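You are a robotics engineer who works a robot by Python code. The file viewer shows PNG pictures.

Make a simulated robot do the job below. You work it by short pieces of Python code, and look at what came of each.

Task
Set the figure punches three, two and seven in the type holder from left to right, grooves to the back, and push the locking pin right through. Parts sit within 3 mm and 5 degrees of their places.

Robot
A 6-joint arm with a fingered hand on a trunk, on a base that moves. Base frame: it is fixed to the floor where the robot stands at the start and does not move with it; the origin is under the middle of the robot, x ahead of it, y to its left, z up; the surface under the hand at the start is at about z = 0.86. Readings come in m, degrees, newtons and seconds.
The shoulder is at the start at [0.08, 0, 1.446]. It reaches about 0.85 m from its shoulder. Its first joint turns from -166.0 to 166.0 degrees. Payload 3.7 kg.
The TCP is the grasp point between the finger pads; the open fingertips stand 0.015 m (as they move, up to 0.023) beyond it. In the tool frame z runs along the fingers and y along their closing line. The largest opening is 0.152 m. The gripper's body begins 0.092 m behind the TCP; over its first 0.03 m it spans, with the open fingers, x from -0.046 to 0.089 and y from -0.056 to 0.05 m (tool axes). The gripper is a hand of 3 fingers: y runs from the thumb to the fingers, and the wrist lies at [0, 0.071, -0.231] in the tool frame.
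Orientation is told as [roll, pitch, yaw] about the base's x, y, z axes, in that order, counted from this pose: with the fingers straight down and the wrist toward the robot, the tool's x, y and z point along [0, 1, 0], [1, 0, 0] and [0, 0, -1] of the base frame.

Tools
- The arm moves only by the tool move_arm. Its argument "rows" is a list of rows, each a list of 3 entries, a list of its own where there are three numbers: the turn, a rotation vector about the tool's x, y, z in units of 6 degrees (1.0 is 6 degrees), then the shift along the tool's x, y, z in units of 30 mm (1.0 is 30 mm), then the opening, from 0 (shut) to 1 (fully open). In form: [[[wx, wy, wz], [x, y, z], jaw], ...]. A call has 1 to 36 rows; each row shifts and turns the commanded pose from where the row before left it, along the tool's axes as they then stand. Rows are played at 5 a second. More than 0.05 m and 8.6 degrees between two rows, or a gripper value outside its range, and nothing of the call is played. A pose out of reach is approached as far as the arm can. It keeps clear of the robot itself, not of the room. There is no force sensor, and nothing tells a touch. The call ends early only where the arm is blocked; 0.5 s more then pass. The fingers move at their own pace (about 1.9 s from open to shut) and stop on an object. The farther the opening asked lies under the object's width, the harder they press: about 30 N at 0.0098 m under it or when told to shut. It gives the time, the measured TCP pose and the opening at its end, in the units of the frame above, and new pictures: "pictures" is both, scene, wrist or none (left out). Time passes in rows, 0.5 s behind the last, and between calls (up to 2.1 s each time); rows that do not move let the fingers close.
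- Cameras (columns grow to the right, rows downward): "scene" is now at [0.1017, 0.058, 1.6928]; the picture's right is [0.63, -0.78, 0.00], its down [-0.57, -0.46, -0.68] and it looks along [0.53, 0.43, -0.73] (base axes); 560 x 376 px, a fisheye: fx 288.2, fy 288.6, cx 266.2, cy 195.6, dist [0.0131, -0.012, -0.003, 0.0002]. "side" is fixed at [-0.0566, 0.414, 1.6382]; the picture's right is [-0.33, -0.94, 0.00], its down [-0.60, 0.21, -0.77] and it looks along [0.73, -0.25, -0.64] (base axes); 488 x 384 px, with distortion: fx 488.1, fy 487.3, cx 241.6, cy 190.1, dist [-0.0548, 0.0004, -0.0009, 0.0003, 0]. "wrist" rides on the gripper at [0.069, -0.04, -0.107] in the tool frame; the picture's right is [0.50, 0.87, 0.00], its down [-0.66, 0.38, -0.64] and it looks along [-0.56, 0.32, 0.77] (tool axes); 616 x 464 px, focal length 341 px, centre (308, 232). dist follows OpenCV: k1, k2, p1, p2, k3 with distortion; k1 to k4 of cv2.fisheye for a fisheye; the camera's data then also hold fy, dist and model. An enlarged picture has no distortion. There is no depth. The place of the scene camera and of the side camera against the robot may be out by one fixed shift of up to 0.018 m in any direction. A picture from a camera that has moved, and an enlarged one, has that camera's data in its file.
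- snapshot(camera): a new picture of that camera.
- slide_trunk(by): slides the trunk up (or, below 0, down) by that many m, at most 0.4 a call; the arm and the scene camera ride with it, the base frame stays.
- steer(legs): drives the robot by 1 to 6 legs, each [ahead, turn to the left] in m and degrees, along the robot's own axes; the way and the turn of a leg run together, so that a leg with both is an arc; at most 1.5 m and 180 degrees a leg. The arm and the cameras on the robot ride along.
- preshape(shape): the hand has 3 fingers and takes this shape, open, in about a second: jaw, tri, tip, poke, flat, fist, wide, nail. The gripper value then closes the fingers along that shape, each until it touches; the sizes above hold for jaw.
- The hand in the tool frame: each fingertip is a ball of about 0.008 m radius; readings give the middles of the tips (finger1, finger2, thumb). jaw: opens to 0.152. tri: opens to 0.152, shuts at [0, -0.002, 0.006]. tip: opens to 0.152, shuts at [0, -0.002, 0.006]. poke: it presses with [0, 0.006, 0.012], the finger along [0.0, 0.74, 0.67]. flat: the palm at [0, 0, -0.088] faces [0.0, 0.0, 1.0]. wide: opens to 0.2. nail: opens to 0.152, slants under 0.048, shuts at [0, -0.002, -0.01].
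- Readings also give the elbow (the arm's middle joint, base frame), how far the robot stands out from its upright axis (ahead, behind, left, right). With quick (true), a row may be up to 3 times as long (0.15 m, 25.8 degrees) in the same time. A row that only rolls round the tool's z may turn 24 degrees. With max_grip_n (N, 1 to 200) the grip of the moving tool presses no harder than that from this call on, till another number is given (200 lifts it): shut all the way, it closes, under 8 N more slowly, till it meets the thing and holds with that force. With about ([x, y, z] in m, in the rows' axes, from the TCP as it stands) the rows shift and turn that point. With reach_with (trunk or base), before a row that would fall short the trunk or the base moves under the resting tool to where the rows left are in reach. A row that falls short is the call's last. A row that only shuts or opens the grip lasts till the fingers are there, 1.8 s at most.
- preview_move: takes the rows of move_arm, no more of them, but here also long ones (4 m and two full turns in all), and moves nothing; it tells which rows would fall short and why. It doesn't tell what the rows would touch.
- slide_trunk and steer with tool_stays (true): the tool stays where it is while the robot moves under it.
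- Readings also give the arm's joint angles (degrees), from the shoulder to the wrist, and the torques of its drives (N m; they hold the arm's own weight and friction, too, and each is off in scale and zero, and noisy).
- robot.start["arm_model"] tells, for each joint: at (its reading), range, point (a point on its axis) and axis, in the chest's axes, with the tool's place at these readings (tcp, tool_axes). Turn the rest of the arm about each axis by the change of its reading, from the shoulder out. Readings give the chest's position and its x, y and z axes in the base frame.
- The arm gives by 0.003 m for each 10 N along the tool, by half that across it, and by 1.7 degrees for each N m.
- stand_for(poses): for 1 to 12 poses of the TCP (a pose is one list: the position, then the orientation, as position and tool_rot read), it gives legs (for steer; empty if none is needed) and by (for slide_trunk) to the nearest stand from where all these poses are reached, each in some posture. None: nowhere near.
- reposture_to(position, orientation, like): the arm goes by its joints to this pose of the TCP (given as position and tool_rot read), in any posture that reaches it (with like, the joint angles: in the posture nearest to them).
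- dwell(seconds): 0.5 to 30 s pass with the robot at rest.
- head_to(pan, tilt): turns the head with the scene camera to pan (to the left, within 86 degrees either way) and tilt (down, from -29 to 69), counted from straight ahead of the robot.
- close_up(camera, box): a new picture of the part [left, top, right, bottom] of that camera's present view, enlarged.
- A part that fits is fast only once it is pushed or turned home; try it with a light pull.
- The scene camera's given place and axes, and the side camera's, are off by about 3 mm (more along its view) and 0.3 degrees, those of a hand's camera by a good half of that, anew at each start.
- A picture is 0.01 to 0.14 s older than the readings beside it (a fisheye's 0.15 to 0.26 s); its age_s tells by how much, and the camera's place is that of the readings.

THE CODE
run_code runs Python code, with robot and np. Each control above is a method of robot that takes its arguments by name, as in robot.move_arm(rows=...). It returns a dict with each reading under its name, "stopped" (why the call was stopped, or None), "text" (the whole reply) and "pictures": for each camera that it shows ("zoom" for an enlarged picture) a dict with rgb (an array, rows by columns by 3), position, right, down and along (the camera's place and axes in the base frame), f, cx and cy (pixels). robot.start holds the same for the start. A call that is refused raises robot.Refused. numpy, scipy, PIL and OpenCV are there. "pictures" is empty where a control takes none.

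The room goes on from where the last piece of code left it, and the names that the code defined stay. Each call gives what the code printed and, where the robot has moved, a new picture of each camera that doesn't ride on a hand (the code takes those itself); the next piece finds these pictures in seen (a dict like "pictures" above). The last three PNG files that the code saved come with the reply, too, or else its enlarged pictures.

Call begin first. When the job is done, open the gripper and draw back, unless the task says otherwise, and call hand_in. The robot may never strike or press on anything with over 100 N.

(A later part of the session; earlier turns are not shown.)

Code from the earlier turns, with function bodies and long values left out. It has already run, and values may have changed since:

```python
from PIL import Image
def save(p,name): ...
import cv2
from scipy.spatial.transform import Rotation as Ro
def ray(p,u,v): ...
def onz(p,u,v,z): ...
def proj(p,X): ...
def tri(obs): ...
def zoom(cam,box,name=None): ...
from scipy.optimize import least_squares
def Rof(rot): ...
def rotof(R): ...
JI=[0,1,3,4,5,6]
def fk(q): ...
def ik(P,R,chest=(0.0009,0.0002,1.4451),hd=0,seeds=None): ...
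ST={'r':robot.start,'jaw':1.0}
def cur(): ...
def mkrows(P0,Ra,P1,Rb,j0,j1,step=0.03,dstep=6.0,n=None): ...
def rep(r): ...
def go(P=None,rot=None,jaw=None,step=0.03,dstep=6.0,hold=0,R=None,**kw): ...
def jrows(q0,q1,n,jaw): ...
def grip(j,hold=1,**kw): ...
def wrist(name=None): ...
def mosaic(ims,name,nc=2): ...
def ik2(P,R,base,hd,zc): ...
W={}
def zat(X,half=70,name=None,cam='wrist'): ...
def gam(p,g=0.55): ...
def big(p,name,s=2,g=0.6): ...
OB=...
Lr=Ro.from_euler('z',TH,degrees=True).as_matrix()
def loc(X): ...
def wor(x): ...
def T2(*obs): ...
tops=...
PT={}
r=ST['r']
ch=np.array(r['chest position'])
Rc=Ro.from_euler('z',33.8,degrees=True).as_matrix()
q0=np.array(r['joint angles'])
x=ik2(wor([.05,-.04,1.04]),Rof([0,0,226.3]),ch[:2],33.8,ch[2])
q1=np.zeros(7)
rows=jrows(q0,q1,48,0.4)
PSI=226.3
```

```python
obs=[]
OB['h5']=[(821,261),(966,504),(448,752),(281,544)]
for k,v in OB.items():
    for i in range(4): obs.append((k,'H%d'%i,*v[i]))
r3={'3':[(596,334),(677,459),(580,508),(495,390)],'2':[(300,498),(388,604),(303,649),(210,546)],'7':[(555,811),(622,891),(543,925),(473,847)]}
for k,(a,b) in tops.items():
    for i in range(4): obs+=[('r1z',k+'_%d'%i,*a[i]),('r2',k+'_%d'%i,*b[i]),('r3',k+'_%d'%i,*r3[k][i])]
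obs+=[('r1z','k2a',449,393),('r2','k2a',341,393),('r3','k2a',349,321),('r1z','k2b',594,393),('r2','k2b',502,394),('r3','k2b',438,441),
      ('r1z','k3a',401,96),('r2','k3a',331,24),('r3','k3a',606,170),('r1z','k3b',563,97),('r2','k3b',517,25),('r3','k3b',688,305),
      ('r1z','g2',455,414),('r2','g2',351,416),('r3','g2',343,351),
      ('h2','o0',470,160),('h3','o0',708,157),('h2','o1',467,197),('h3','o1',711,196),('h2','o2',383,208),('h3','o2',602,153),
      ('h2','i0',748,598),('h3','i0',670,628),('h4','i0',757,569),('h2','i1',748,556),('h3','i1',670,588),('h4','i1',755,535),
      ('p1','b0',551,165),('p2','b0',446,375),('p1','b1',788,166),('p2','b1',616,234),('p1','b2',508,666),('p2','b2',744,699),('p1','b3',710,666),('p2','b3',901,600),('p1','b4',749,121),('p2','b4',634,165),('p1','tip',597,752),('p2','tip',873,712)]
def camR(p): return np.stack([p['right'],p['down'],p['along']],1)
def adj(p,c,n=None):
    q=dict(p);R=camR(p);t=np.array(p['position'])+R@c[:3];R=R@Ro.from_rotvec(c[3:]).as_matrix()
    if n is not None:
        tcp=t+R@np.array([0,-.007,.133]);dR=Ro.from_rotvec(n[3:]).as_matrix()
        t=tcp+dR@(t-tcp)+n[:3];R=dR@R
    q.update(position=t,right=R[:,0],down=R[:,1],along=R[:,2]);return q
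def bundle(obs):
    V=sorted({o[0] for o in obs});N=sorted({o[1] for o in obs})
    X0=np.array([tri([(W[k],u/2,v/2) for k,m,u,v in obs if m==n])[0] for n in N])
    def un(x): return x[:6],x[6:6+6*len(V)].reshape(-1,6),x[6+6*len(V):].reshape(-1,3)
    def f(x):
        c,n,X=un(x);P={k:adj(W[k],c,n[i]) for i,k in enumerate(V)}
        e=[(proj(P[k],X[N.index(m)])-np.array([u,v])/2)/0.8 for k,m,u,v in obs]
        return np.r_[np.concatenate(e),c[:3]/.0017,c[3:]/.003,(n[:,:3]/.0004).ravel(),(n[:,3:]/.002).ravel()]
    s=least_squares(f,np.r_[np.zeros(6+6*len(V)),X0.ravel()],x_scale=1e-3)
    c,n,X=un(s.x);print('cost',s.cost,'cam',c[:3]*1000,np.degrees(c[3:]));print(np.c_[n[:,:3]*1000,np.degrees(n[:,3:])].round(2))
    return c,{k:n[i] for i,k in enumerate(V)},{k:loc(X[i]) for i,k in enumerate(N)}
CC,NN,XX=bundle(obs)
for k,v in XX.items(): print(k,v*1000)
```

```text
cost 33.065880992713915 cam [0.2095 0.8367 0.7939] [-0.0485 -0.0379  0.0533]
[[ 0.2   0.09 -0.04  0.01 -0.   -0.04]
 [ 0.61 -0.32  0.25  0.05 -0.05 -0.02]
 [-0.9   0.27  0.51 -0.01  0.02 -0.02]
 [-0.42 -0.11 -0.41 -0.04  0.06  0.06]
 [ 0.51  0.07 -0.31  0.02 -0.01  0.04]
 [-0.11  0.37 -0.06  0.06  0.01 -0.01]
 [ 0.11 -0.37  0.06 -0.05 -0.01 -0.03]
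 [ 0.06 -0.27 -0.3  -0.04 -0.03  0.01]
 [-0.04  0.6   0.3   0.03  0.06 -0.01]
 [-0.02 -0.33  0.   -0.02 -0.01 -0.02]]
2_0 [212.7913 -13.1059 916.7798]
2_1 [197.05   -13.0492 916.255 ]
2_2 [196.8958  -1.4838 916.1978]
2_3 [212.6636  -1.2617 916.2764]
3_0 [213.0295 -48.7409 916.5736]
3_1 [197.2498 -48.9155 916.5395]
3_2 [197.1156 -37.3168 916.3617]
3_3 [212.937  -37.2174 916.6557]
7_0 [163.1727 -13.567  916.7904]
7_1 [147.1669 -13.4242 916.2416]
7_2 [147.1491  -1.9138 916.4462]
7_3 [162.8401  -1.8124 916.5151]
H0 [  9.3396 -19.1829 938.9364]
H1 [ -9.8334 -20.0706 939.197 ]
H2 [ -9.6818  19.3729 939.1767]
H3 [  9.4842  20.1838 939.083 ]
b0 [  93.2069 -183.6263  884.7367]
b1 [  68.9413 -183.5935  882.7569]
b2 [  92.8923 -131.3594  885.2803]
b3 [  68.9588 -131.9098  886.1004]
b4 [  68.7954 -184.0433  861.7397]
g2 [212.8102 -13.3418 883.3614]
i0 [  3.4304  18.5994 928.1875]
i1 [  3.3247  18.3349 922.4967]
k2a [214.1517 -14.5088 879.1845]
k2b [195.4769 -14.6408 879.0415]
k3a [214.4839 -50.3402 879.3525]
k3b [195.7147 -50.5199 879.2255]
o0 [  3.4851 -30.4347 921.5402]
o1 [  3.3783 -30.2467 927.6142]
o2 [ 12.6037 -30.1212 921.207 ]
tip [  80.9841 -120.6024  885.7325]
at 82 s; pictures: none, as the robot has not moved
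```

```python
PT={k:np.mean([XX[k+'_%d'%i] for i in range(4)],0) for k in '327'}
def rep(r):
    ST['r']=r
    print('t',r['clock'],'loc',np.round(loc(r['position'])*1000,1),'rot',r['tool_rot'],'open',r['opening'],'stopped',r['stopped'])
    return r
def gl(x,yaw=None,**kw): return go(wor(x),[0,0,PSI if yaw is None else yaw],**kw)
def nudge(d=(0,0,0),drot=(0,0,0),n=None,jaw=None,hold=0,step=0.005,**kw):
    # relative move: d in mm along local axes (back,left,up); drot deg about local axes
    P0,Ra=cur(); j=ST['jaw'] if jaw is None else jaw; ST['jaw']=j
    Rb=Ro.from_rotvec(Lr@np.radians(drot)).as_matrix()@Ra
    rows=mkrows(P0,Ra,P0+Lr@np.array(d)/1000,Rb,j,j,step=step,dstep=3,n=n)+[[[0,0,0],[0,0,0],float(j)]]*hold
    return rep(robot.move_arm(rows=rows,**kw))
def A(p): return adj(p,CC)
def ztcp(half=60,dz=0.0):
    P,R=cur(); return zat(P+np.array([0,0,dz]),half)
def draw(p,segs,name,s=2,g=0.7,pts=()):
    im=np.ascontiguousarray(np.array(Image.fromarray(gam(p,g)).resize((p['rgb'].shape[1]*s,p['rgb'].shape[0]*s),Image.BICUBIC)))
    q=A(p)
    for a,b,col in segs:
        u=proj(q,np.array([a,b]))*s
        cv2.line(im,tuple((u[0]*16).astype(int).tolist()),tuple((u[1]*16).astype(int).tolist()),col,1,cv2.LINE_AA,4)
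    for a,col in pts:
        cv2.circle(im,tuple((proj(q,a)*s).astype(int).tolist()),4,col,-1)
    Image.fromarray(im).save(name)
def rect(c,da,db,col=(255,0,0)):
    C=[wor(np.array(c)+[sa*da/2,sb*db/2,0]) for sa,sb in [(1,-1),(-1,-1),(-1,1),(1,1)]]
    return [(C[i],C[(i+1)%4],col) for i in range(4)]
def tipsW():
    P,R=cur(); return [P+R@np.array(t) for t in ST['r']['fingertips']]
gl(PT['3']+[0,.0025,.022],jaw=0.145,hold=6)
print(ST['r']['fingertips'])
p=ztcp(70,-.012);W['g1']=p
draw(p,sum([rect(PT[k],.0158,.0116) for k in '327'],[]),'a.png',pts=[(t,(255,255,0)) for t in tipsW()])
zoom('side',[100,190,190,280],'b.png')
```

```text
t 84.3 loc [203.6 -40.1 937.6] rot [0.0, 0.3, -133.7] open 0.0209 stopped None
[[0.0128, 0.0071, 0.0038], [-0.013, 0.007, 0.0037], [0.0005, -0.0165, 0.0054]]
at 84 s; pictures: scene, side, a.png, b.png
```

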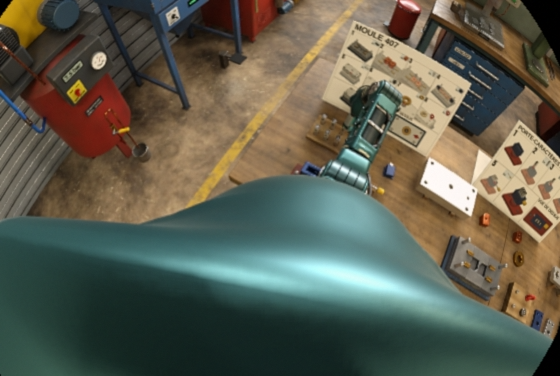

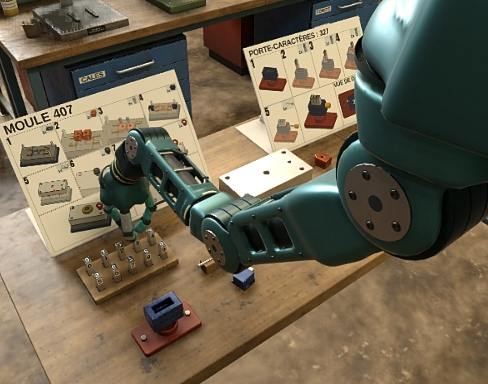

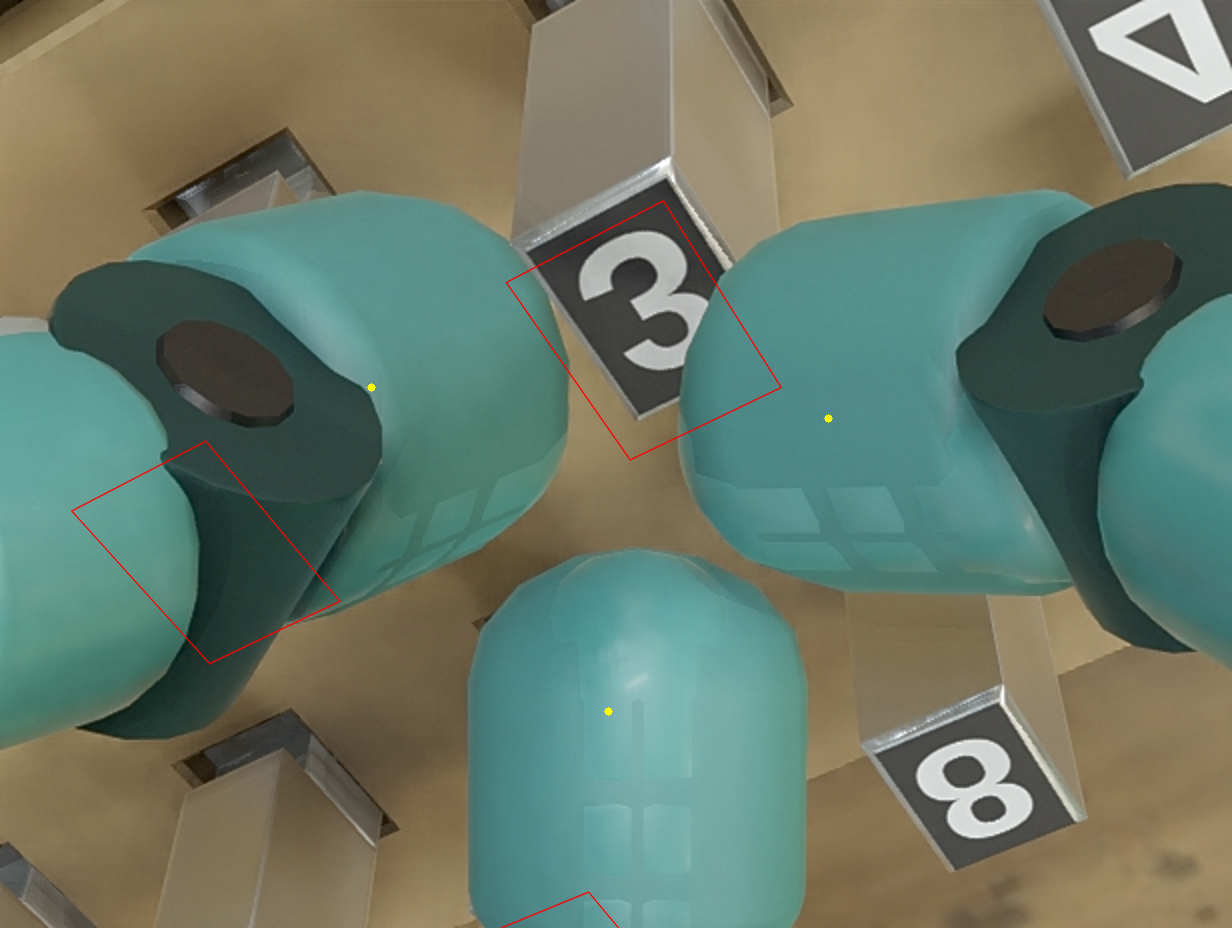

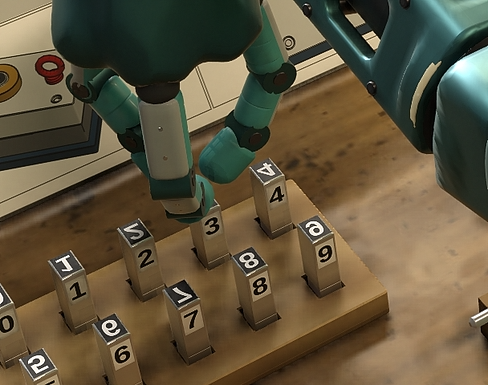

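```python
def camtool(p):
    P,R=cur(); return R.T@(np.array(p['position'])-P)*1000, R.T@camR(p)
print(camtool(W['g1']))
for i in range(2):
    p=wrist(); print(camtool(p)[0],p['position'],p['along'])
r=robot.dwell(seconds=1); rep(r); print(r['fingertips']); p=wrist(); print(camtool(p)[0],p['position'],p['along'])
def slowjaw(j,n=6,hold=3,**kw):
    j0=ST['jaw'];ST['jaw']=j
    r=robot.move_arm(rows=[[[0,0,0],[0,0,0],float(j0+(j-j0)*(i+1)/n)] for i in range(n)]+[[[0,0,0],[0,0,0],float(j)]]*hold,**kw)
    rep(r);t=np.array(r['fingertips'])*1000;print('tips r',np.hypot(t[:,0],t[:,1]).round(1),'z',t[:,2]);return r
slowjaw(0.175)
p=wrist('b.png'); print(camtool(p)[0],p['position'],p['along'])
p=ztcp(70,-.012);W['g2']=p
draw(p,sum([rect(PT[k],.0158,.0116) for k in '327'],[]),'a.png',pts=[(t,(255,255,0)) for t in tipsW()])
```

```text
(array([  70.9   ,  -39.2652, -106.5959]), array([[ 0.4991, -0.6647, -0.5561],
       [ 0.8666,  0.3837,  0.3191],
       [ 0.0014, -0.641 ,  0.7675]]))
[  70.9     -39.2652 -106.5959] [0.7737 0.3585 1.0444] [-0.6197  0.1564 -0.7692]
[  70.9     -39.2652 -106.5959] [0.7737 0.3585 1.0444] [-0.6197  0.1564 -0.7692]
t 85.3 loc [203.6 -40.2 937.7] rot [0.0, 0.3, -133.7] open 0.0211 stopped None
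[[0.0156, 0.0087, 0.0056], [-0.0167, 0.0091, 0.0064], [0.0, -0.0191, 0.0057]]
[  70.8277  -39.1956 -106.4962] [0.7736 0.3584 1.0444] [-0.6197  0.1565 -0.7691]
t 87.2 loc [203.5 -40.1 937.7] rot [0.0, 0.3, -133.7] open 0.0252 stopped None
tips r [21.  21.2 21.5] z [5.5 6.2 6.2]
[  70.9     -39.2647 -106.4959] [0.7736 0.3584 1.0444] [-0.6197  0.1565 -0.7691]
at 87 s; pictures: scene, side, b.png, a.png
```

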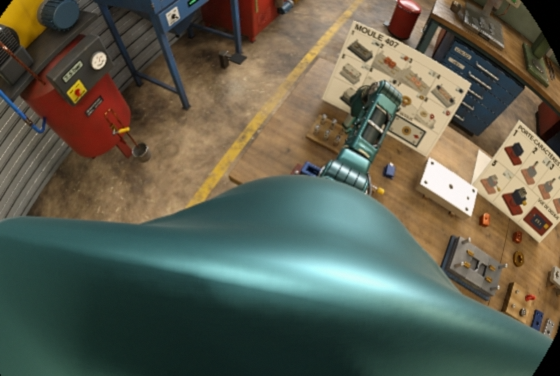

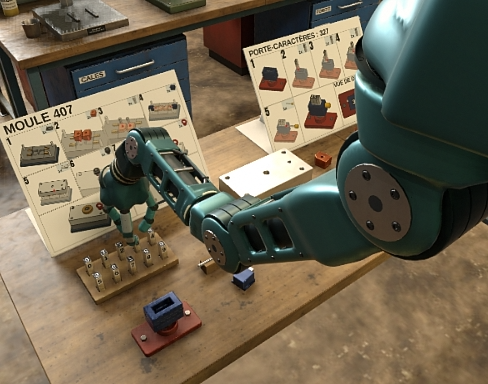

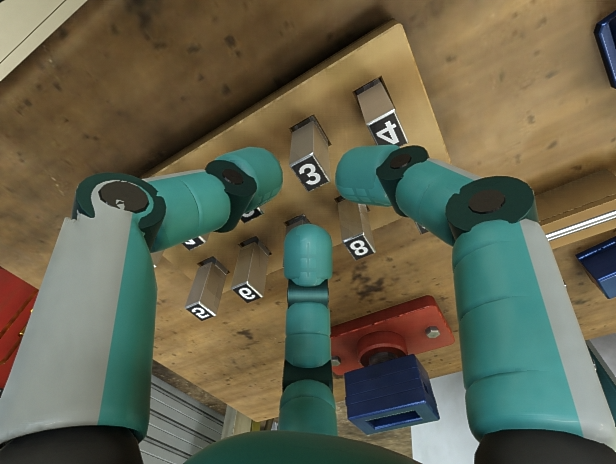

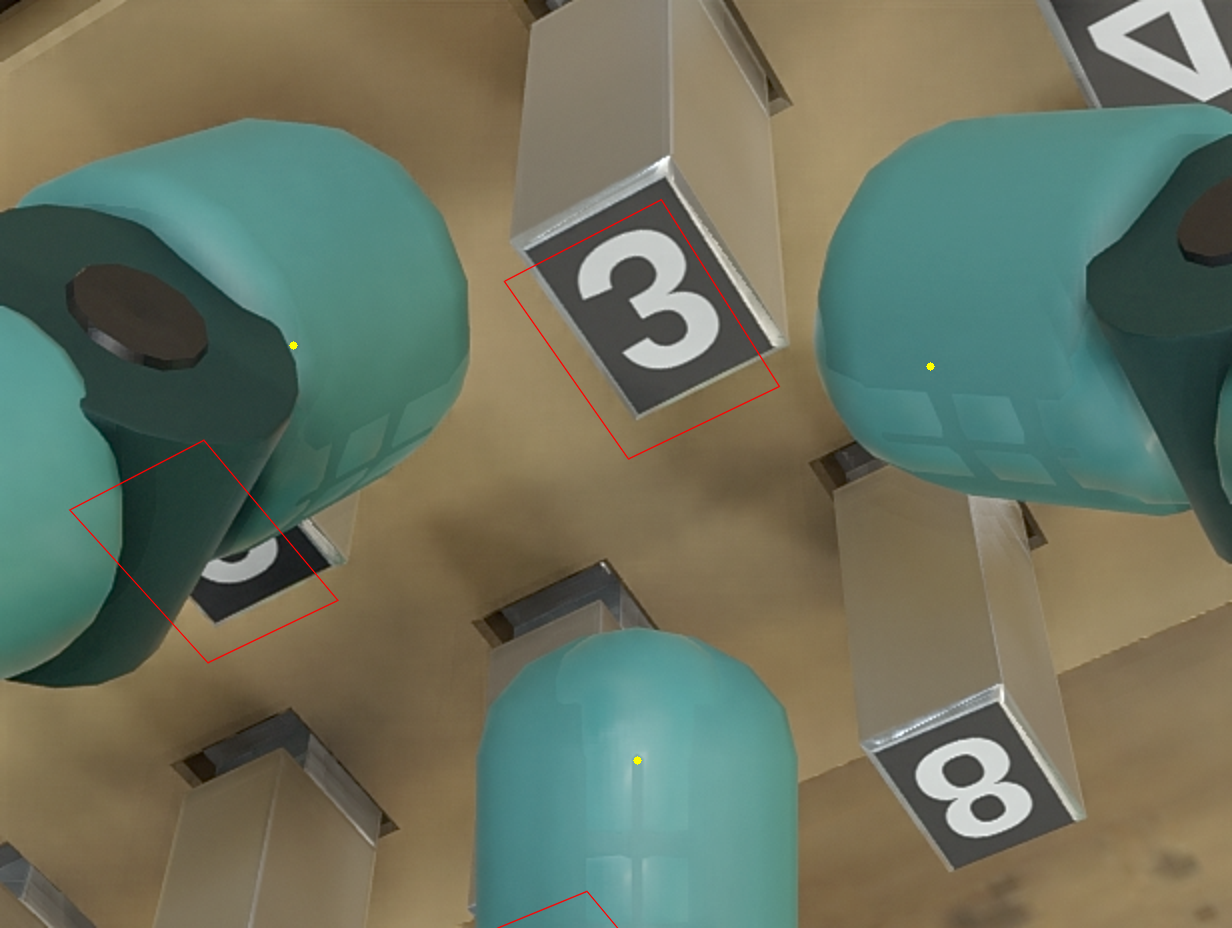

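```python
s30,c30,s40,c40=.5,np.sqrt(3)/2,np.sin(np.radians(40)),np.cos(np.radians(40))
cT=np.array([.08*c30,-.04,-.107])
cR=np.array([[s30,c30,0],[-c30*c40,s30*c40,-s40],[-c30*s40,s30*s40,c40]]).T
def toolcam(p):
    q=dict(p);q.update(position=cT,right=cR[:,0],down=cR[:,1],along=cR[:,2]);return q
def tcpcam(p,P=None,R=None):
    if P is None: P,R=cur()
    q=dict(p);Rr=R@cR;q.update(position=P+R@cT,right=Rr[:,0],down=Rr[:,1],along=Rr[:,2]);return q
def pnp(p,pts,uv,s=2,rotsig=0.2):
    # true TCP pose (local frame) from known local points
    P,R=cur();X=wor(np.array(pts));uv=np.array(uv)/s
    def f(x):
        q=tcpcam(p,P+x[:3],Ro.from_rotvec(x[3:]).as_matrix()@R)
        return np.r_[((proj(q,X)-uv)/.8).ravel(),x[:3]/.003,x[3:]/np.radians(rotsig)]
    o=least_squares(f,np.zeros(6),x_scale=1e-3);x=o.x
    print('pnp tcp',(loc(P+x[:3])*1000).round(1),'read',(loc(P)*1000).round(1),'drot',np.degrees(x[3:]).round(2),'rms px',np.sqrt(np.mean((o.fun[:-6]*.8)**2)).round(2))
    return P+x[:3],Ro.from_rotvec(x[3:]).as_matrix()@R
g2=[('3_0',667,156),('3_1',790,344),('3_2',638,419),('3_3',511,241),('2_1',347,563),('2_2',215,625),('k3b',795,104)]
Pt,Rt=pnp(W['g2'],[XX[n] for n,_,_ in g2],[(u,v) for _,u,v in g2])
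print('given cam',loc(W['g2']['position'])*1000,'solved',loc(Pt+Rt@cT)*1000)
q=toolcam(W['g2']); print(proj(q,np.array(ST['r']['fingertips']))*2)
print(proj(q,np.array([[c30*.0212,.0106,.006],[-c30*.0212,.0106,.006],[0,-.0212,.006]]))*2)
```

```text
pnp tcp [201.2 -39.6 938.3] read [203.5 -40.1 937.7] drot [ 0.08 -0.15 -0.18] rms px 0.55
given cam [ 272.487   -82.1813 1044.4   ] solved [ 269.5201  -80.2135 1045.6396]
[[952.4055 360.1316]
 [656.9169 752.7725]
 [318.353  338.2538]]
[[951.8161 347.4475]
 [635.8    755.4018]
 [319.7839 347.4475]]
at 87 s; pictures: none, as the robot has not moved
```

```python
def cylfit(q,l1,l2,er):
    o=np.array(q['position']);ns=[]
    for l in (l1,l2):
        n=np.cross(ray(q,*np.array(l[0])/2)[1],ray(q,*np.array(l[1])/2)[1]);ns.append(n/np.linalg.norm(n))
    mid=ray(q,*(np.array(l1+l2).mean(0)/2))[1]
    ns=[n if n@mid>0 else -n for n in ns]
    nb=ns[0]-ns[1]; ez=np.array([0,0,1.])
    out=[]
    for z in (0.006,0,-0.006,-.012):
        r=(nb@o-z*(nb@ez))/(nb@er);X=r*er+z*ez;out.append((z*1000,round(r*1000,1),round(ns[0]@(X-o)*1000,1)))
    return out
q=toolcam(W['g2'])
print(cylfit(q,[(960,119),(1190,103)],[(970,495),(1170,513)],np.array([c30,s30,0])))
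print(cylfit(q,[(245,119),(60,178)],[(370,485),(230,550)],np.array([0,-1.,0])))
def onplane(q,u,v,n,d):
    o,dd=ray(q,u,v);return o+dd*(d-n@o)/(n@dd)
print('thumb pivot',onplane(q,137/2,312/2,np.array([1.,0,0]),.009)*1000)
zoom('side',[115,205,165,255],'a.png')
r=robot.head_to(pan=-5,tilt=45)
zoom('scene',[215,170,300,240],'b.png')
```

```text
[(6.0, np.float64(26.3), np.float64(10.9)), (0, np.float64(33.2), np.float64(10.9)), (-6.0, np.float64(40.1), np.float64(10.9)), (-12.0, np.float64(47.0), np.float64(10.8))]
[(6.0, np.float64(24.7), np.float64(11.0)), (0, np.float64(28.2), np.float64(10.8)), (-6.0, np.float64(31.8), np.float64(10.6)), (-12.0, np.float64(35.4), np.float64(10.3))]
thumb pivot [  9.     -32.7435 -12.8842]
at 88 s; pictures: scene, side, a.png, b.png
```

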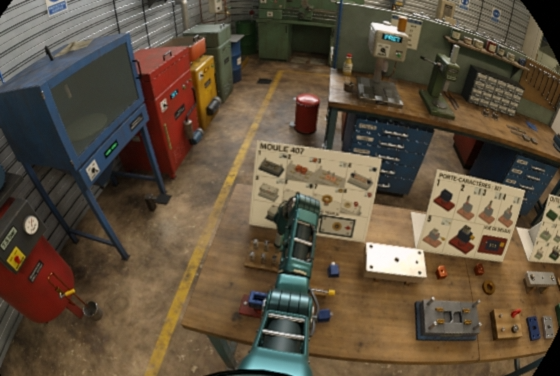

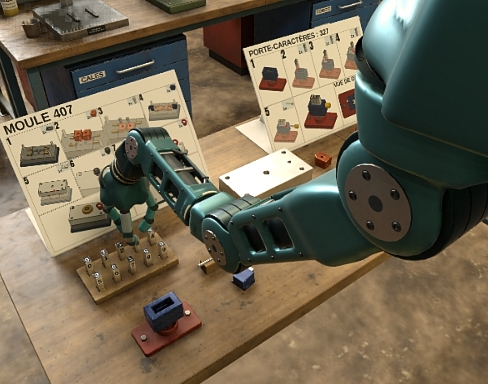

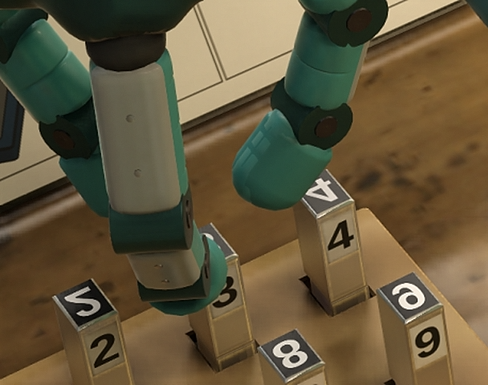

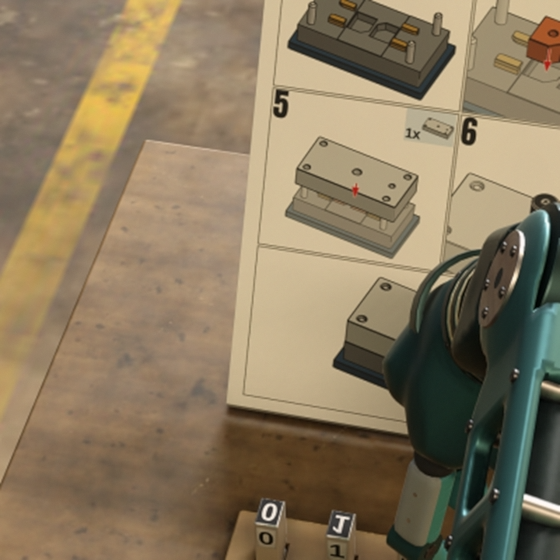

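```python
sil={270:[(60,178),(150,148),(245,119),(300,123),(345,130),(402,161),(443,207),(467,282),(468,330),(455,378),(435,425),(400,460),(360,492),(300,520),(230,550)],
30:[(1190,103),(1070,112),(960,119),(920,135),(870,170),(840,215),(820,280),(816,330),(822,380),(845,435),(880,462),(920,480),(970,495),(1100,507),(1170,513)],
150:[(477,900),(477,765),(488,710),(520,670),(570,640),(610,630),(640,628),(680,634),(730,652),(765,678),(788,712),(797,765),(797,900)]}
def sdf(X,ang,r0,z0,al,Rr,rho):
    er=np.array([np.cos(np.radians(ang)),np.sin(np.radians(ang)),0]);ez=np.array([0,0,1.])
    ax=er*np.sin(al)-ez*np.cos(al);D=X-(er*r0+ez*z0);s=D@ax;rad=np.linalg.norm(D-np.outer(s,ax),axis=1)
    a=rad-(Rr-rho);b=-s
    return np.hypot(np.maximum(a,0),np.maximum(b,0))+np.minimum(np.maximum(a,b),0)-rho
ts=np.linspace(90,180,900)
def f(x):
    e=[]
    for i,(ang,L) in enumerate(sil.items()):
        for u,v in L:
            o,d=ray(q,u/2,v/2);X=o*1000+cR@x[5:8]+np.outer(ts,d)
            e.append(sdf(X,ang,x[0]+x[8+i],x[1],*x[2:5]).min()/.2)
    return np.r_[e,x[5:8]/1.5,x[8:]/.3]
o=least_squares(f,[24,6,.6,11,8,0,0,0,0,0,0]);FX=o.x;print(FX,np.degrees(FX[2]),np.sqrt(np.mean(o.fun[:-6]**2))*.2)
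rr,zz=np.meshgrid(np.arange(5,50,.1),np.arange(-10,22,.1));X=np.c_[rr.ravel(),0*rr.ravel(),zz.ravel()];ins=X[sdf(X,0,*FX[:5])<0]
print('inner',ins[ins[:,0]<ins[:,0].min()+.05].mean(0),'lowest',ins[ins[:,2]>ins[:,2].max()-.05].mean(0))
for z in range(-2,17,2):
    m=ins[np.abs(ins[:,2]-z)<.06]
    if len(m): print(z,m[:,0].min().round(1),m[:,0].max().round(1))
```

```text
[20.8898 -4.2529  0.7121  9.6521  7.3326  0.107   6.6427  5.5635 -0.6668  0.6895 -0.0227] 40.799648321749956 0.4978493813121756
inner [11.9   0.   -5.75] lowest [22.65  0.    4.5 ]
-2 12.9 31.6
0 14.6 29.9
2 17.0 28.2
4 19.8 25.5
at 88 s; pictures: none, as the robot has not moved
```

```python
def sdf2(X,ang,p):
    r0,z0,al,A_,B_,rho,k=p
    er=np.array([np.cos(np.radians(ang)),np.sin(np.radians(ang)),0]);ez=np.array([0,0,1.]);et=np.cross(ez,er)
    ax=er*np.sin(al)-ez*np.cos(al);en=er*np.cos(al)+ez*np.sin(al);D=X-(er*r0+ez*z0);s=D@ax
    a=np.abs(D@en)-A_-k*np.maximum(s,0);b=np.abs(D@et)-B_;c=-s
    return np.sqrt(np.maximum(a,0)**2+np.maximum(b,0)**2+np.maximum(c,0)**2)+np.minimum(np.maximum(np.maximum(a,b),c),0)-rho
def f(x):
    e=[]
    for i,(ang,L) in enumerate(sil.items()):
        for u,v in L:
            o,d=ray(q,u/2,v/2);X=o*1000+cR@x[7:10]+np.outer(ts,d)
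            e.append(sdf2(X,ang,np.r_[x[0]+x[10+i],x[1]+x[13+i],x[2:7]]).min()/.3)
    return np.r_[e,x[7:10]/.7,x[10:]/.4,x[6]/.1]
o=least_squares(f,[23,6,.6,2,2,8,0,0,0,0,0,0,0,0,0,0]);FX=o.x;print(FX,np.degrees(FX[2]),np.sqrt(np.mean(o.fun[:-10]**2))*.3)
print((o.fun[:-10]*.3).round(1))
ins=X[sdf2(X,0,FX[:7])<0]
print('inner',ins[ins[:,0]<ins[:,0].min()+.05].mean(0),'lowest',ins[ins[:,2]>ins[:,2].max()-.05].mean(0))
for z in range(-2,17,2):
    m=ins[np.abs(ins[:,2]-z)<.06]
    if len(m): print(z,m[:,0].min().round(1),m[:,0].max().round(1))
```

```text
[24.1954  6.2311  0.7116  0.6622  0.7924 10.243  -0.1199 -0.0696  0.4884  0.4182 -0.4491  0.3138  0.1348 -0.6096  0.6336 -0.0257] 40.77069188053178 0.45195074078585684
[-1.  -0.4  0.2 -0.   0.3  0.6  0.5 -0.  -0.2 -0.4 -0.2 -0.6 -0.5  0.2  1.3  1.5 -0.  -0.4 -0.3  0.1 -0.2 -0.3 -0.1  0.4  0.9  0.4 -0.1 -0.2 -0.3 -0.4 -0.3
 -0.2  0.1  0.  -0.1 -0.1  0.  -0.2 -0.   0.2  0.2 -0.2 -0.3]
inner [13.5   0.    5.75] lowest [24.7  0.  16.9]
-2 17.2 42.7
0 15.3 41.4
2 14.2 40.0
4 13.7 38.7
6 13.5 37.4
8 13.7 36.0
10 14.4 34.7
12 15.6 33.3
14 17.6 31.8
16 20.5 28.9
at 88 s; pictures: none, as the robot has not moved
```

```python
cT=cT+cR@np.array([.1,.8,.7])/1000; cR=cR@Ro.from_rotvec(CC[3:]).as_matrix()
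def draw(p,segs,name,s=2,g=0.7,pts=(),PR=None):
    im=np.ascontiguousarray(np.array(Image.fromarray(gam(p,g)).resize((p['rgb'].shape[1]*s,p['rgb'].shape[0]*s),Image.BICUBIC)))
    q=tcpcam(p,*(PR or cur()))
    for a,b,col in segs:
        u=proj(q,np.array([a,b]))*s-.5
        cv2.line(im,tuple((u[0]*16).astype(int).tolist()),tuple((u[1]*16).astype(int).tolist()),col,1,cv2.LINE_AA,4)
    for a,col in pts:
        cv2.circle(im,tuple((proj(q,a)*s).astype(int).tolist()),4,col,-1)
    Image.fromarray(im).save(name)
def ztool(x,half=70):
    u,v=proj(toolcam(dict(f=340.9,cx=308,cy=232)),np.array(x));hw=half*616/464
    u=np.clip(u,hw,616-hw);v=np.clip(v,half,464-half)
    p=zoom('wrist',np.round([u-hw,v-half,u+hw,v+half]));p['PR']=cur();return p
PSI=256.3
gl(PT['3']+[.0025,0,.026],jaw=0.162,hold=4); rep(robot.dwell(seconds=1))
print(ST['r']['fingertips'],ST['r']['joint angles'])
p=ztool([0,0,.026],80);W['g3']=p
draw(p,sum([rect(PT[k],.0158,.0116) for k in '327'],[]),'a.png')
```

```text
t 90.5 loc [206.8 -43.5 943.1] rot [0.2, -0.2, -103.9] open 0.0248 stopped None
t 91.5 loc [206.7 -43.6 943.2] rot [0.2, -0.2, -103.9] open 0.0248 stopped None
[[0.0179, 0.0109, 0.0055], [-0.0186, 0.0102, 0.0059], [0.0004, -0.0215, 0.0062]] [19.1, 45.2, 0.0, 47.0, 35.6, -73.8, 114.2]
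at 92 s; pictures: scene, side, a.png
```

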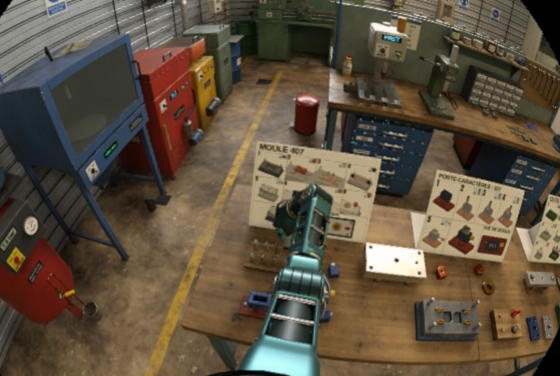

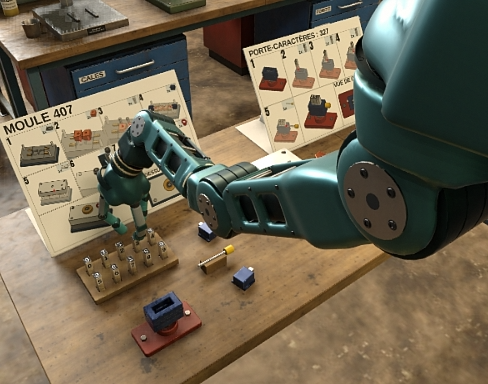

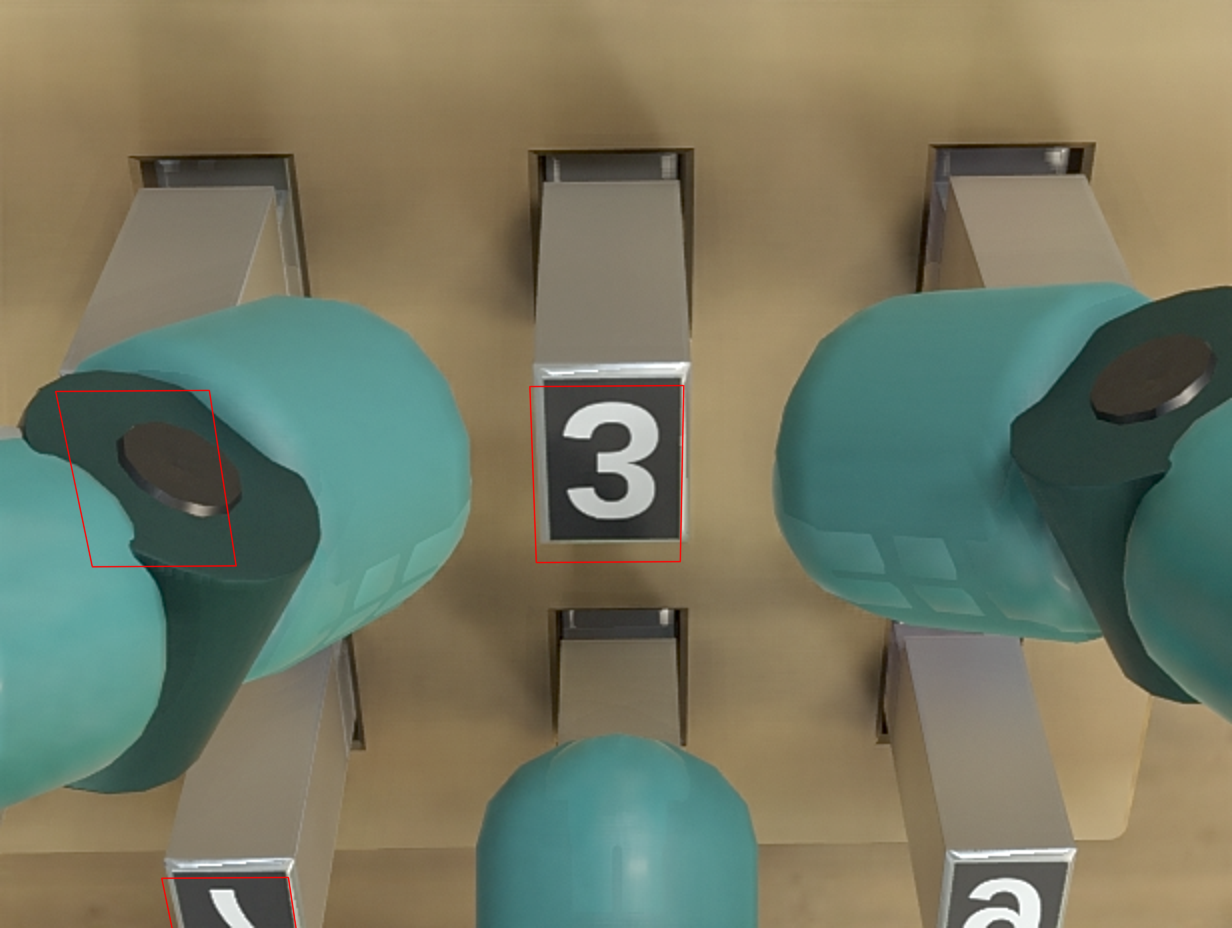

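```python
RD=dict(h1z=([0.495,0.371,1.0017],[0.2,0.2,137.4]),h2=([0.4833,0.3294,0.975],[-0.5,-0.3,136.6]),h3=([0.5115,0.3211,0.9738],[0.4,-0.3,170.2]),h4=([0.4755,0.3631,0.9827],[-0.4,0.2,119.9]),
r1z=([0.6509,0.3758,0.9915],[0.1,-0.2,167.1]),r2=([0.684,0.4238,0.964],[0,0,167.2]),p1=([0.6423,0.2606,0.9798],[-0.4,0.1,166.7]),p2=([0.5908,0.2237,0.9589],[0,0.3,130.2]),h5=([0.4893,0.3617,0.9754],[0.2,0.1,-133.3]),r3=([0.7005,0.3743,0.9593],[-0.1,0,-133.7]),g2=(wor([.2035,-.0401,.9377]),[0,.3,-133.7]))
for k,(P,r) in RD.items(): W[k]['PR']=(np.array(P),Rof(r))
cT0=np.array([.08*c30,-.04,-.107]);cR0=np.array([[s30,c30,0],[-c30*c40,s30*c40,-s40],[-c30*s40,s30*s40,c40]]).T
for k in list(RD)+['g3']:
    P,R=W[k]['PR'];print(k,((R.T@(np.array(W[k]['position'])-P)-cT0)*1000).round(1),np.degrees(Ro.from_matrix(R.T@camR(W[k])@cR0.T).as_rotvec()).round(2))
obs+=[('g2',)+o for o in g2]
obs+=[('g3','3_0',691,362),('g3','3_1',686,541),('g3','3_2',541,542),('g3','3_3',534,364),('g3','k3a',695,148),('g3','k2a',295,154),('g3','g2',274,186),('g3','7_0',294,858),('g3','7_3',166,859),('g3','2_3',62,371),
      ('g3','k3c',528,149),('r3','k3c',497,232),('g3','k2c',129,156),('r3','k2c',252,377),('g2','k2c',143,208),('g2','k2a',288,127),
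      ('g3','9_0',1076,848),('g3','9_3',945,850),('r3','9_0',1130,553),('r3','9_3',1026,599),('g3','k8a',689,608),('r3','k8a',803,502),('g2','k8c',809,462),('g3','k8c',548,607),('r3','k8c',703,550),('r1z','k8a',830,98),('r2','k8a',821,29),
      ('g2','k7a',605,559),('r3','k7a',568,617),('r1z','k7a',834,394),('r2','k7a',768,396),('g3','k7b',366,749),('r3','k7b',636,712),('r1z','k7b',978,394),('r2','k7b',930,397)]
def bundle2(obs):
    V=sorted({o[0] for o in obs});N=sorted({o[1] for o in obs})
    X0=np.array([tri([(W[k],u/2,v/2) for k,m,u,v in obs if m==n])[0] for n in N])
    oi=[(V.index(k),N.index(m)) for k,m,u,v in obs];uv=np.array([o[2:] for o in obs])/2
    def un(x): return x[:6],x[6:6+6*len(V)].reshape(-1,6),x[6+6*len(V):].reshape(-1,3)
    def f(x):
        c,n,X=un(x);Ps=[];ex=[]
        t=cT0+cR0@c[:3];rr=cR0@Ro.from_rotvec(c[3:]).as_matrix()
        for i,k in enumerate(V):
            P,R=W[k]['PR'];P=P+n[i,:3];R=Ro.from_rotvec(n[i,3:]).as_matrix()@R
            q=dict(W[k]);M=R@rr;q.update(position=P+R@t,right=M[:,0],down=M[:,1],along=M[:,2]);Ps.append(q)
            ex.append(np.r_[(P+R@cT0-W[k]['position'])/.001,Ro.from_matrix(R@cR0@camR(W[k]).T).as_rotvec()/.003])
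        e=(np.array([proj(Ps[i],X[j]) for i,j in oi])-uv)/.8
        return np.r_[e.ravel(),np.ravel(ex),(c[:3]-np.array([0,.5,.4])/1000)/.001,c[3:]/.003,(n[:,:3]/.0007).ravel(),(n[:,3:]/.003).ravel()]
    s=least_squares(f,np.r_[np.zeros(6+6*len(V)),X0.ravel()],x_scale=1e-3,loss='soft_l1',f_scale=2)
    c,n,X=un(s.x);print('cost',s.cost,'cam',c[:3]*1000,np.degrees(c[3:]))
    for i,k in enumerate(V): print(k,(n[i,:3]@Lr*1000).round(1),np.degrees(n[i,3:]).round(2))
    return c,{k:n[i] for i,k in enumerate(V)},{k:loc(X[i]) for i,k in enumerate(N)}
CC,NN,XX=bundle2(obs)
for k,v in XX.items(): print(k,(v*1000).round(1))
```

```text
h1z [0.2 0.4 0.6] [ 0.07 -0.19  0.01]
h2 [-0.6  1.2  0.1] [ 0.01  0.05 -0.1 ]
h3 [0.1 0.2 0.3] [-0.07 -0.06  0.04]
h4 [-0.3 -0.7  0.1] [-0.07 -0.03  0.04]
r1z [-0.7  1.1  1.2] [-0.01 -0.07 -0.01]
r2 [-0.5  0.3  1.3] [-0.06  0.03 -0.01]
p1 [ 0.1 -1.  -0.7] [0.1  0.06 0.01]
p2 [0.5 0.4 0.3] [-0.12  0.08  0.06]
h5 [-1.4  1.7  0.9] [ 0.08 -0.06 -0.1 ]
r3 [-1.1  1.7  0.4] [ 0.09 -0.03 -0.05]
g2 [1.7 0.7 0.5] [0.13 0.07 0.06]
g3 [ 0.2 -1.2 -0.4] [-0.07 -0.21  0.09]
cost 45.03354156052768 cam [0.0717 0.9223 0.7611] [-0.0145  0.0067 -0.0302]
g2 [ 0.2 -0.5  0.4] [ 0.05 -0.11 -0.04]
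g3 [0.3 0.5 0.8] [ 0.01  0.16 -0.05]
h1z [ 0.4  0.3 -0.1] [ 0.08 -0.11 -0.05]
h2 [0.1 0.3 0.3] [ 0.01 -0.03  0.06]
h3 [-0.5  0.1  0.4] [ 0.02  0.04 -0.07]
h4 [-0.2 -0.4 -0.3] [0.   0.05 0.04]
h5 [-0.5  0.2 -0.9] [ 0.07 -0.03  0.07]
p1 [ 0.3 -0.1  0.1] [-0.02 -0.03  0.03]
p2 [-0.2 -0.1 -0. ] [ 0.01  0.05 -0.06]
r1z [-0.7  0.3 -1. ] [ 0.02 -0.04  0.01]
r2 [ 0.4  0.8 -0.8] [ 0.    0.11 -0.01]
r3 [-0.7 -0.7 -0.4] [ 0.01 -0.04  0.04]
2_0 [213.4 -12.7 915.1]
2_1 [197.5 -12.8 914.7]
2_2 [197.3  -0.9 914.4]
2_3 [213.3  -0.9 914.7]
3_0 [213.8 -48.8 914.8]
3_1 [197.7 -49.  914.7]
3_2 [197.6 -37.2 914.6]
3_3 [213.6 -37.  914.8]
7_0 [163.2 -13.2 914.9]
7_1 [147.  -13.1 914.5]
7_2 [146.9  -1.5 914.7]
7_3 [162.8  -1.3 914.5]
9_0 [164.  -85.4 915. ]
9_3 [163.2 -73.6 914.2]
H0 [  9.9 -19.  937.7]
H1 [ -9.5 -19.9 938. ]
H2 [ -9.4  20.  937.9]
H3 [ 10.   20.8 937.7]
b0 [  93.  -184.   887.1]
b1 [  69.  -184.   885.1]
b2 [  92.6 -132.4  887.7]
b3 [  68.9 -132.9  888.4]
b4 [  68.9 -184.4  864.4]
g2 [213.5 -12.9 881. ]
i0 [  3.9  19.1 926.8]
i1 [  3.8  18.9 921.1]
k2a [214.8 -14.3 877.2]
k2b [195.9 -14.3 876.9]
k2c [214.4   0.9 876.2]
k3a [215.2 -50.5 877.2]
k3b [196.2 -50.7 877.2]
k3c [214.9 -35.4 876.3]
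k7a [164.6 -14.6 876.9]
k7b [145.7 -14.9 877.1]
k8a [164.9 -50.9 877.3]
k8c [165.  -35.9 877.1]
o0 [  4.  -30.4 920.2]
o1 [  3.9 -30.2 926.4]
o2 [ 13.2 -30.1 919.9]
tip [  80.8 -121.8  888.1]
at 92 s; pictures: none, as the robot has not moved
```

```python
cT=cT0+cR0@CC[:3];cR=cR0@Ro.from_rotvec(CC[3:]).as_matrix()
PT={k:np.mean([XX[k+'_%d'%i] for i in range(4)],0) for k in '327'};print(PT)
nudge((1.2,.1,-19),hold=2)
p=ztool([0,0,.016],80);W['g4']=p
draw(p,sum([rect(PT[k],.016,.0119) for k in '327'],[]),'a.png')
zoom('side',[112,212,162,262],'b.png')
```

```text
{'3': array([ 0.2057, -0.043 ,  0.9147]), '2': array([ 0.2054, -0.0068,  0.9147]), '7': array([ 0.155 , -0.0073,  0.9146])}
t 92.8 loc [207.3 -43.2 924.2] rot [0.2, -0.2, -103.9] open 0.0248 stopped None
at 93 s; pictures: scene, side, a.png, b.png
```

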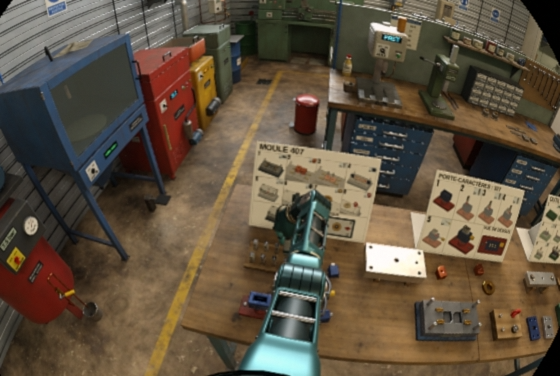

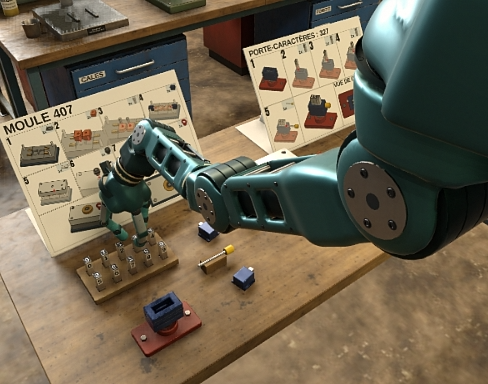

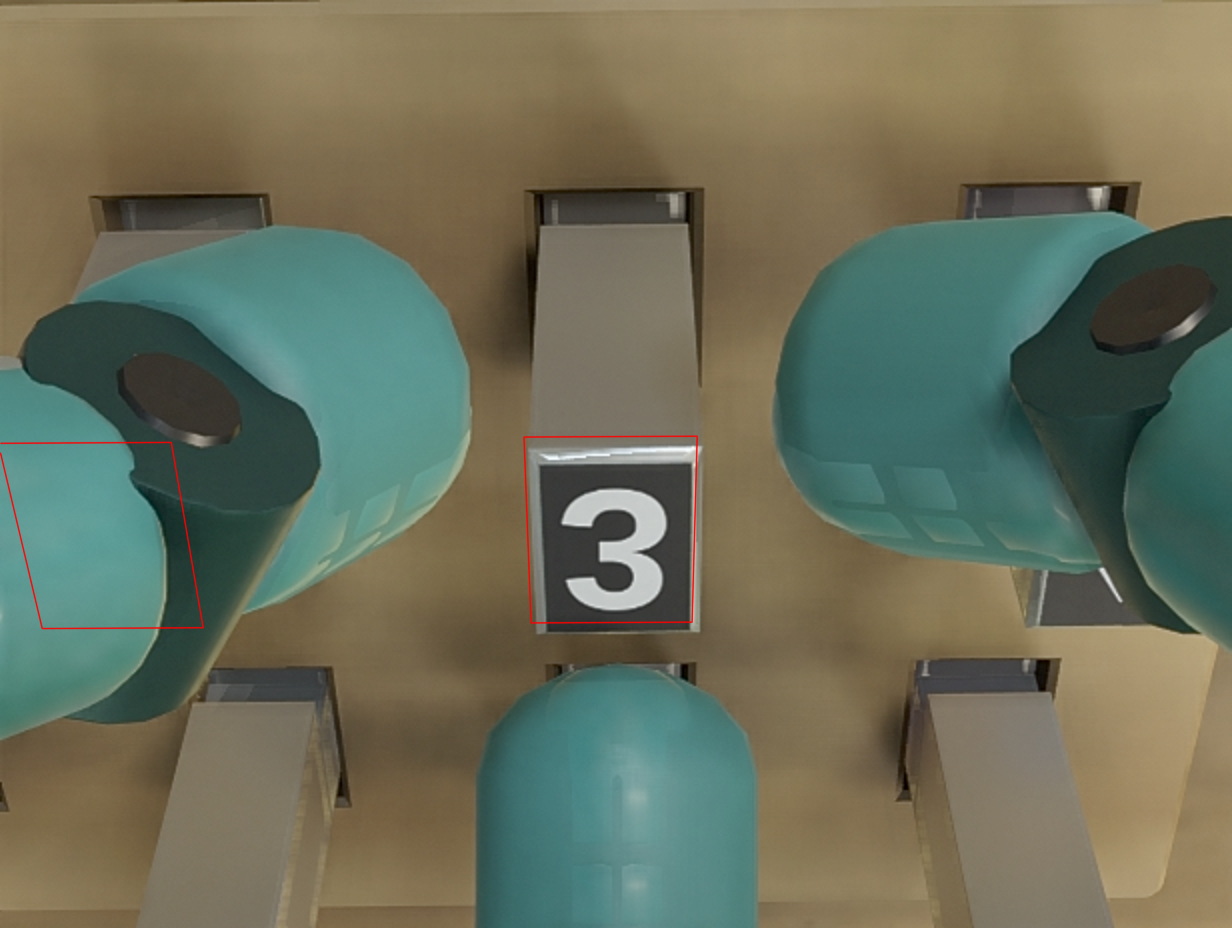

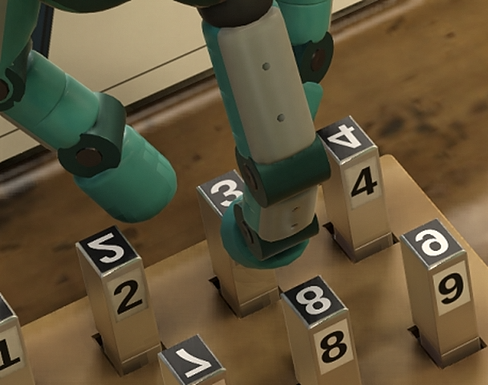

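```python
g4=[('3_0',703,445),('3_1',700,631),('3_2',537,633),('3_3',529,447),('k3a',705,187),('k3c',525,189),('k2a',271,193),('k2c',90,196),('k7a',333,666),('k7b',351,807),('k8a',696,662),('k8c',545,663)]
def pn(p,L,**k): return pnp(p,[XX[n] for n,_,_ in L],[(u,v) for _,u,v in L],**k)
Pt,Rt=pn(W['g4'],g4)
d=(PT['3']+[.0025,0,.0015]-loc(Pt))*1000;print(d)
nudge(d,hold=2,step=.003)
print(ST['r']['fingertips'])
p=ztool([0,0,.016],80);W['g5']=p
draw(p,sum([rect(PT[k],.016,.0119) for k in '327'],[]),'a.png')
zoom('side',[112,212,162,262],'b.png')
```

```text
pnp tcp [208.1 -42.8 924.1] read [207.3 -43.2 924.2] drot [ 0.03  0.05 -0.04] rms px 0.6
[ 0.0853 -0.2142 -7.9114]
t 93.9 loc [209.7 -43.8 916.1] rot [0.2, -0.2, -103.9] open 0.0248 stopped None
[[0.0179, 0.0109, 0.0055], [-0.0186, 0.0102, 0.0059], [0.0004, -0.0215, 0.0062]]
at 94 s; pictures: scene, side, a.png, b.png
```

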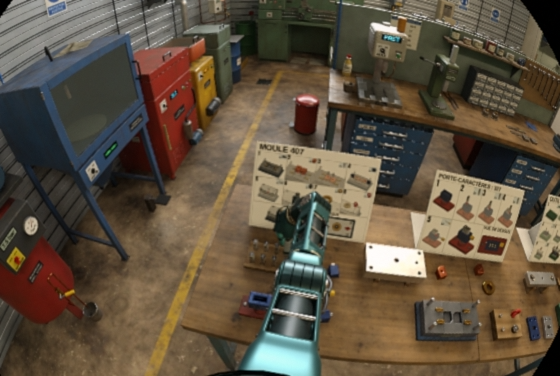

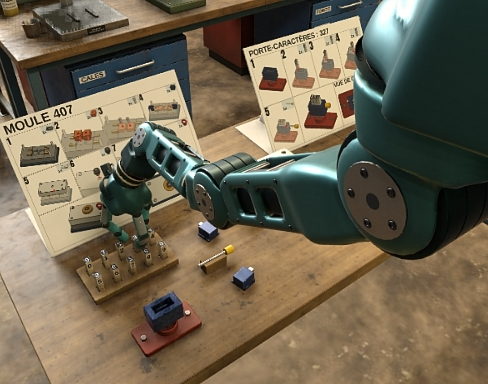

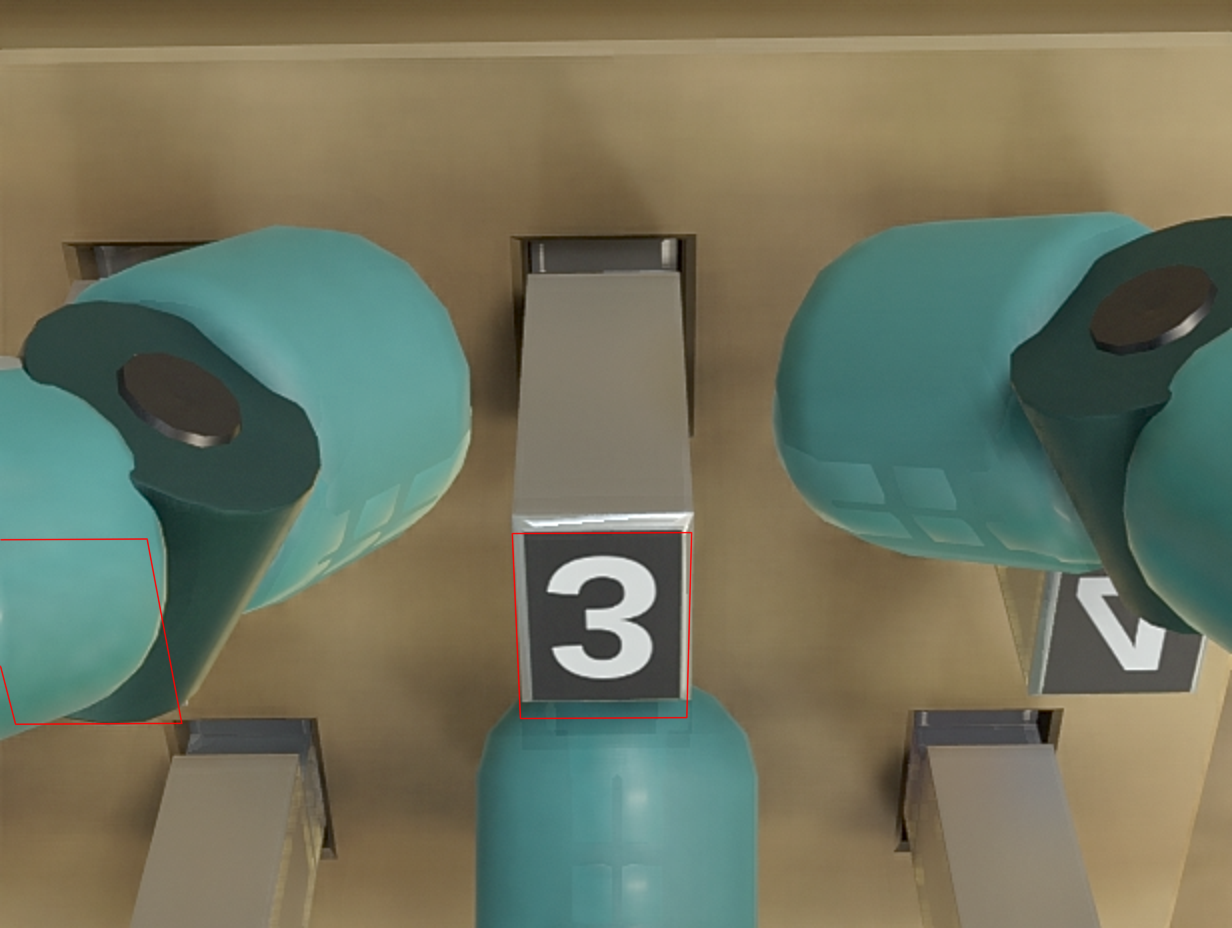

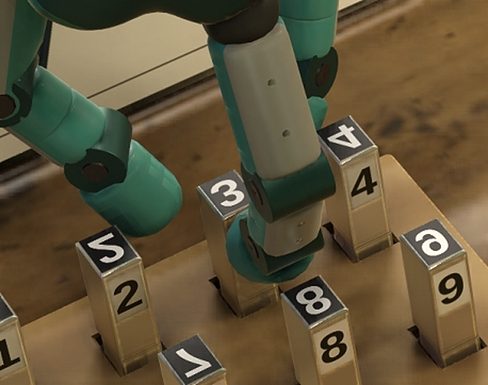

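```python
nudge((0,.9,-1),hold=1)
slowjaw(0.0,n=10,hold=6,max_grip_n=12)
p=ztool([0,0,.016],80);W['g6']=p
draw(p,[],'a.png')
zoom('side',[112,212,162,262],'b.png')
```

```text
t 94.4 loc [209.6 -42.2 916.1] rot [0.1, -0.2, -103.9] open 0.0248 stopped None
t 98.0 loc [209.5 -42.3 915.6] rot [0.2, -0.2, -103.9] open 0.0202 stopped None
tips r [13.9 12.5 13.7] z [3.9 2.4 3.5]
at 98 s; pictures: scene, side, a.png, b.png
```

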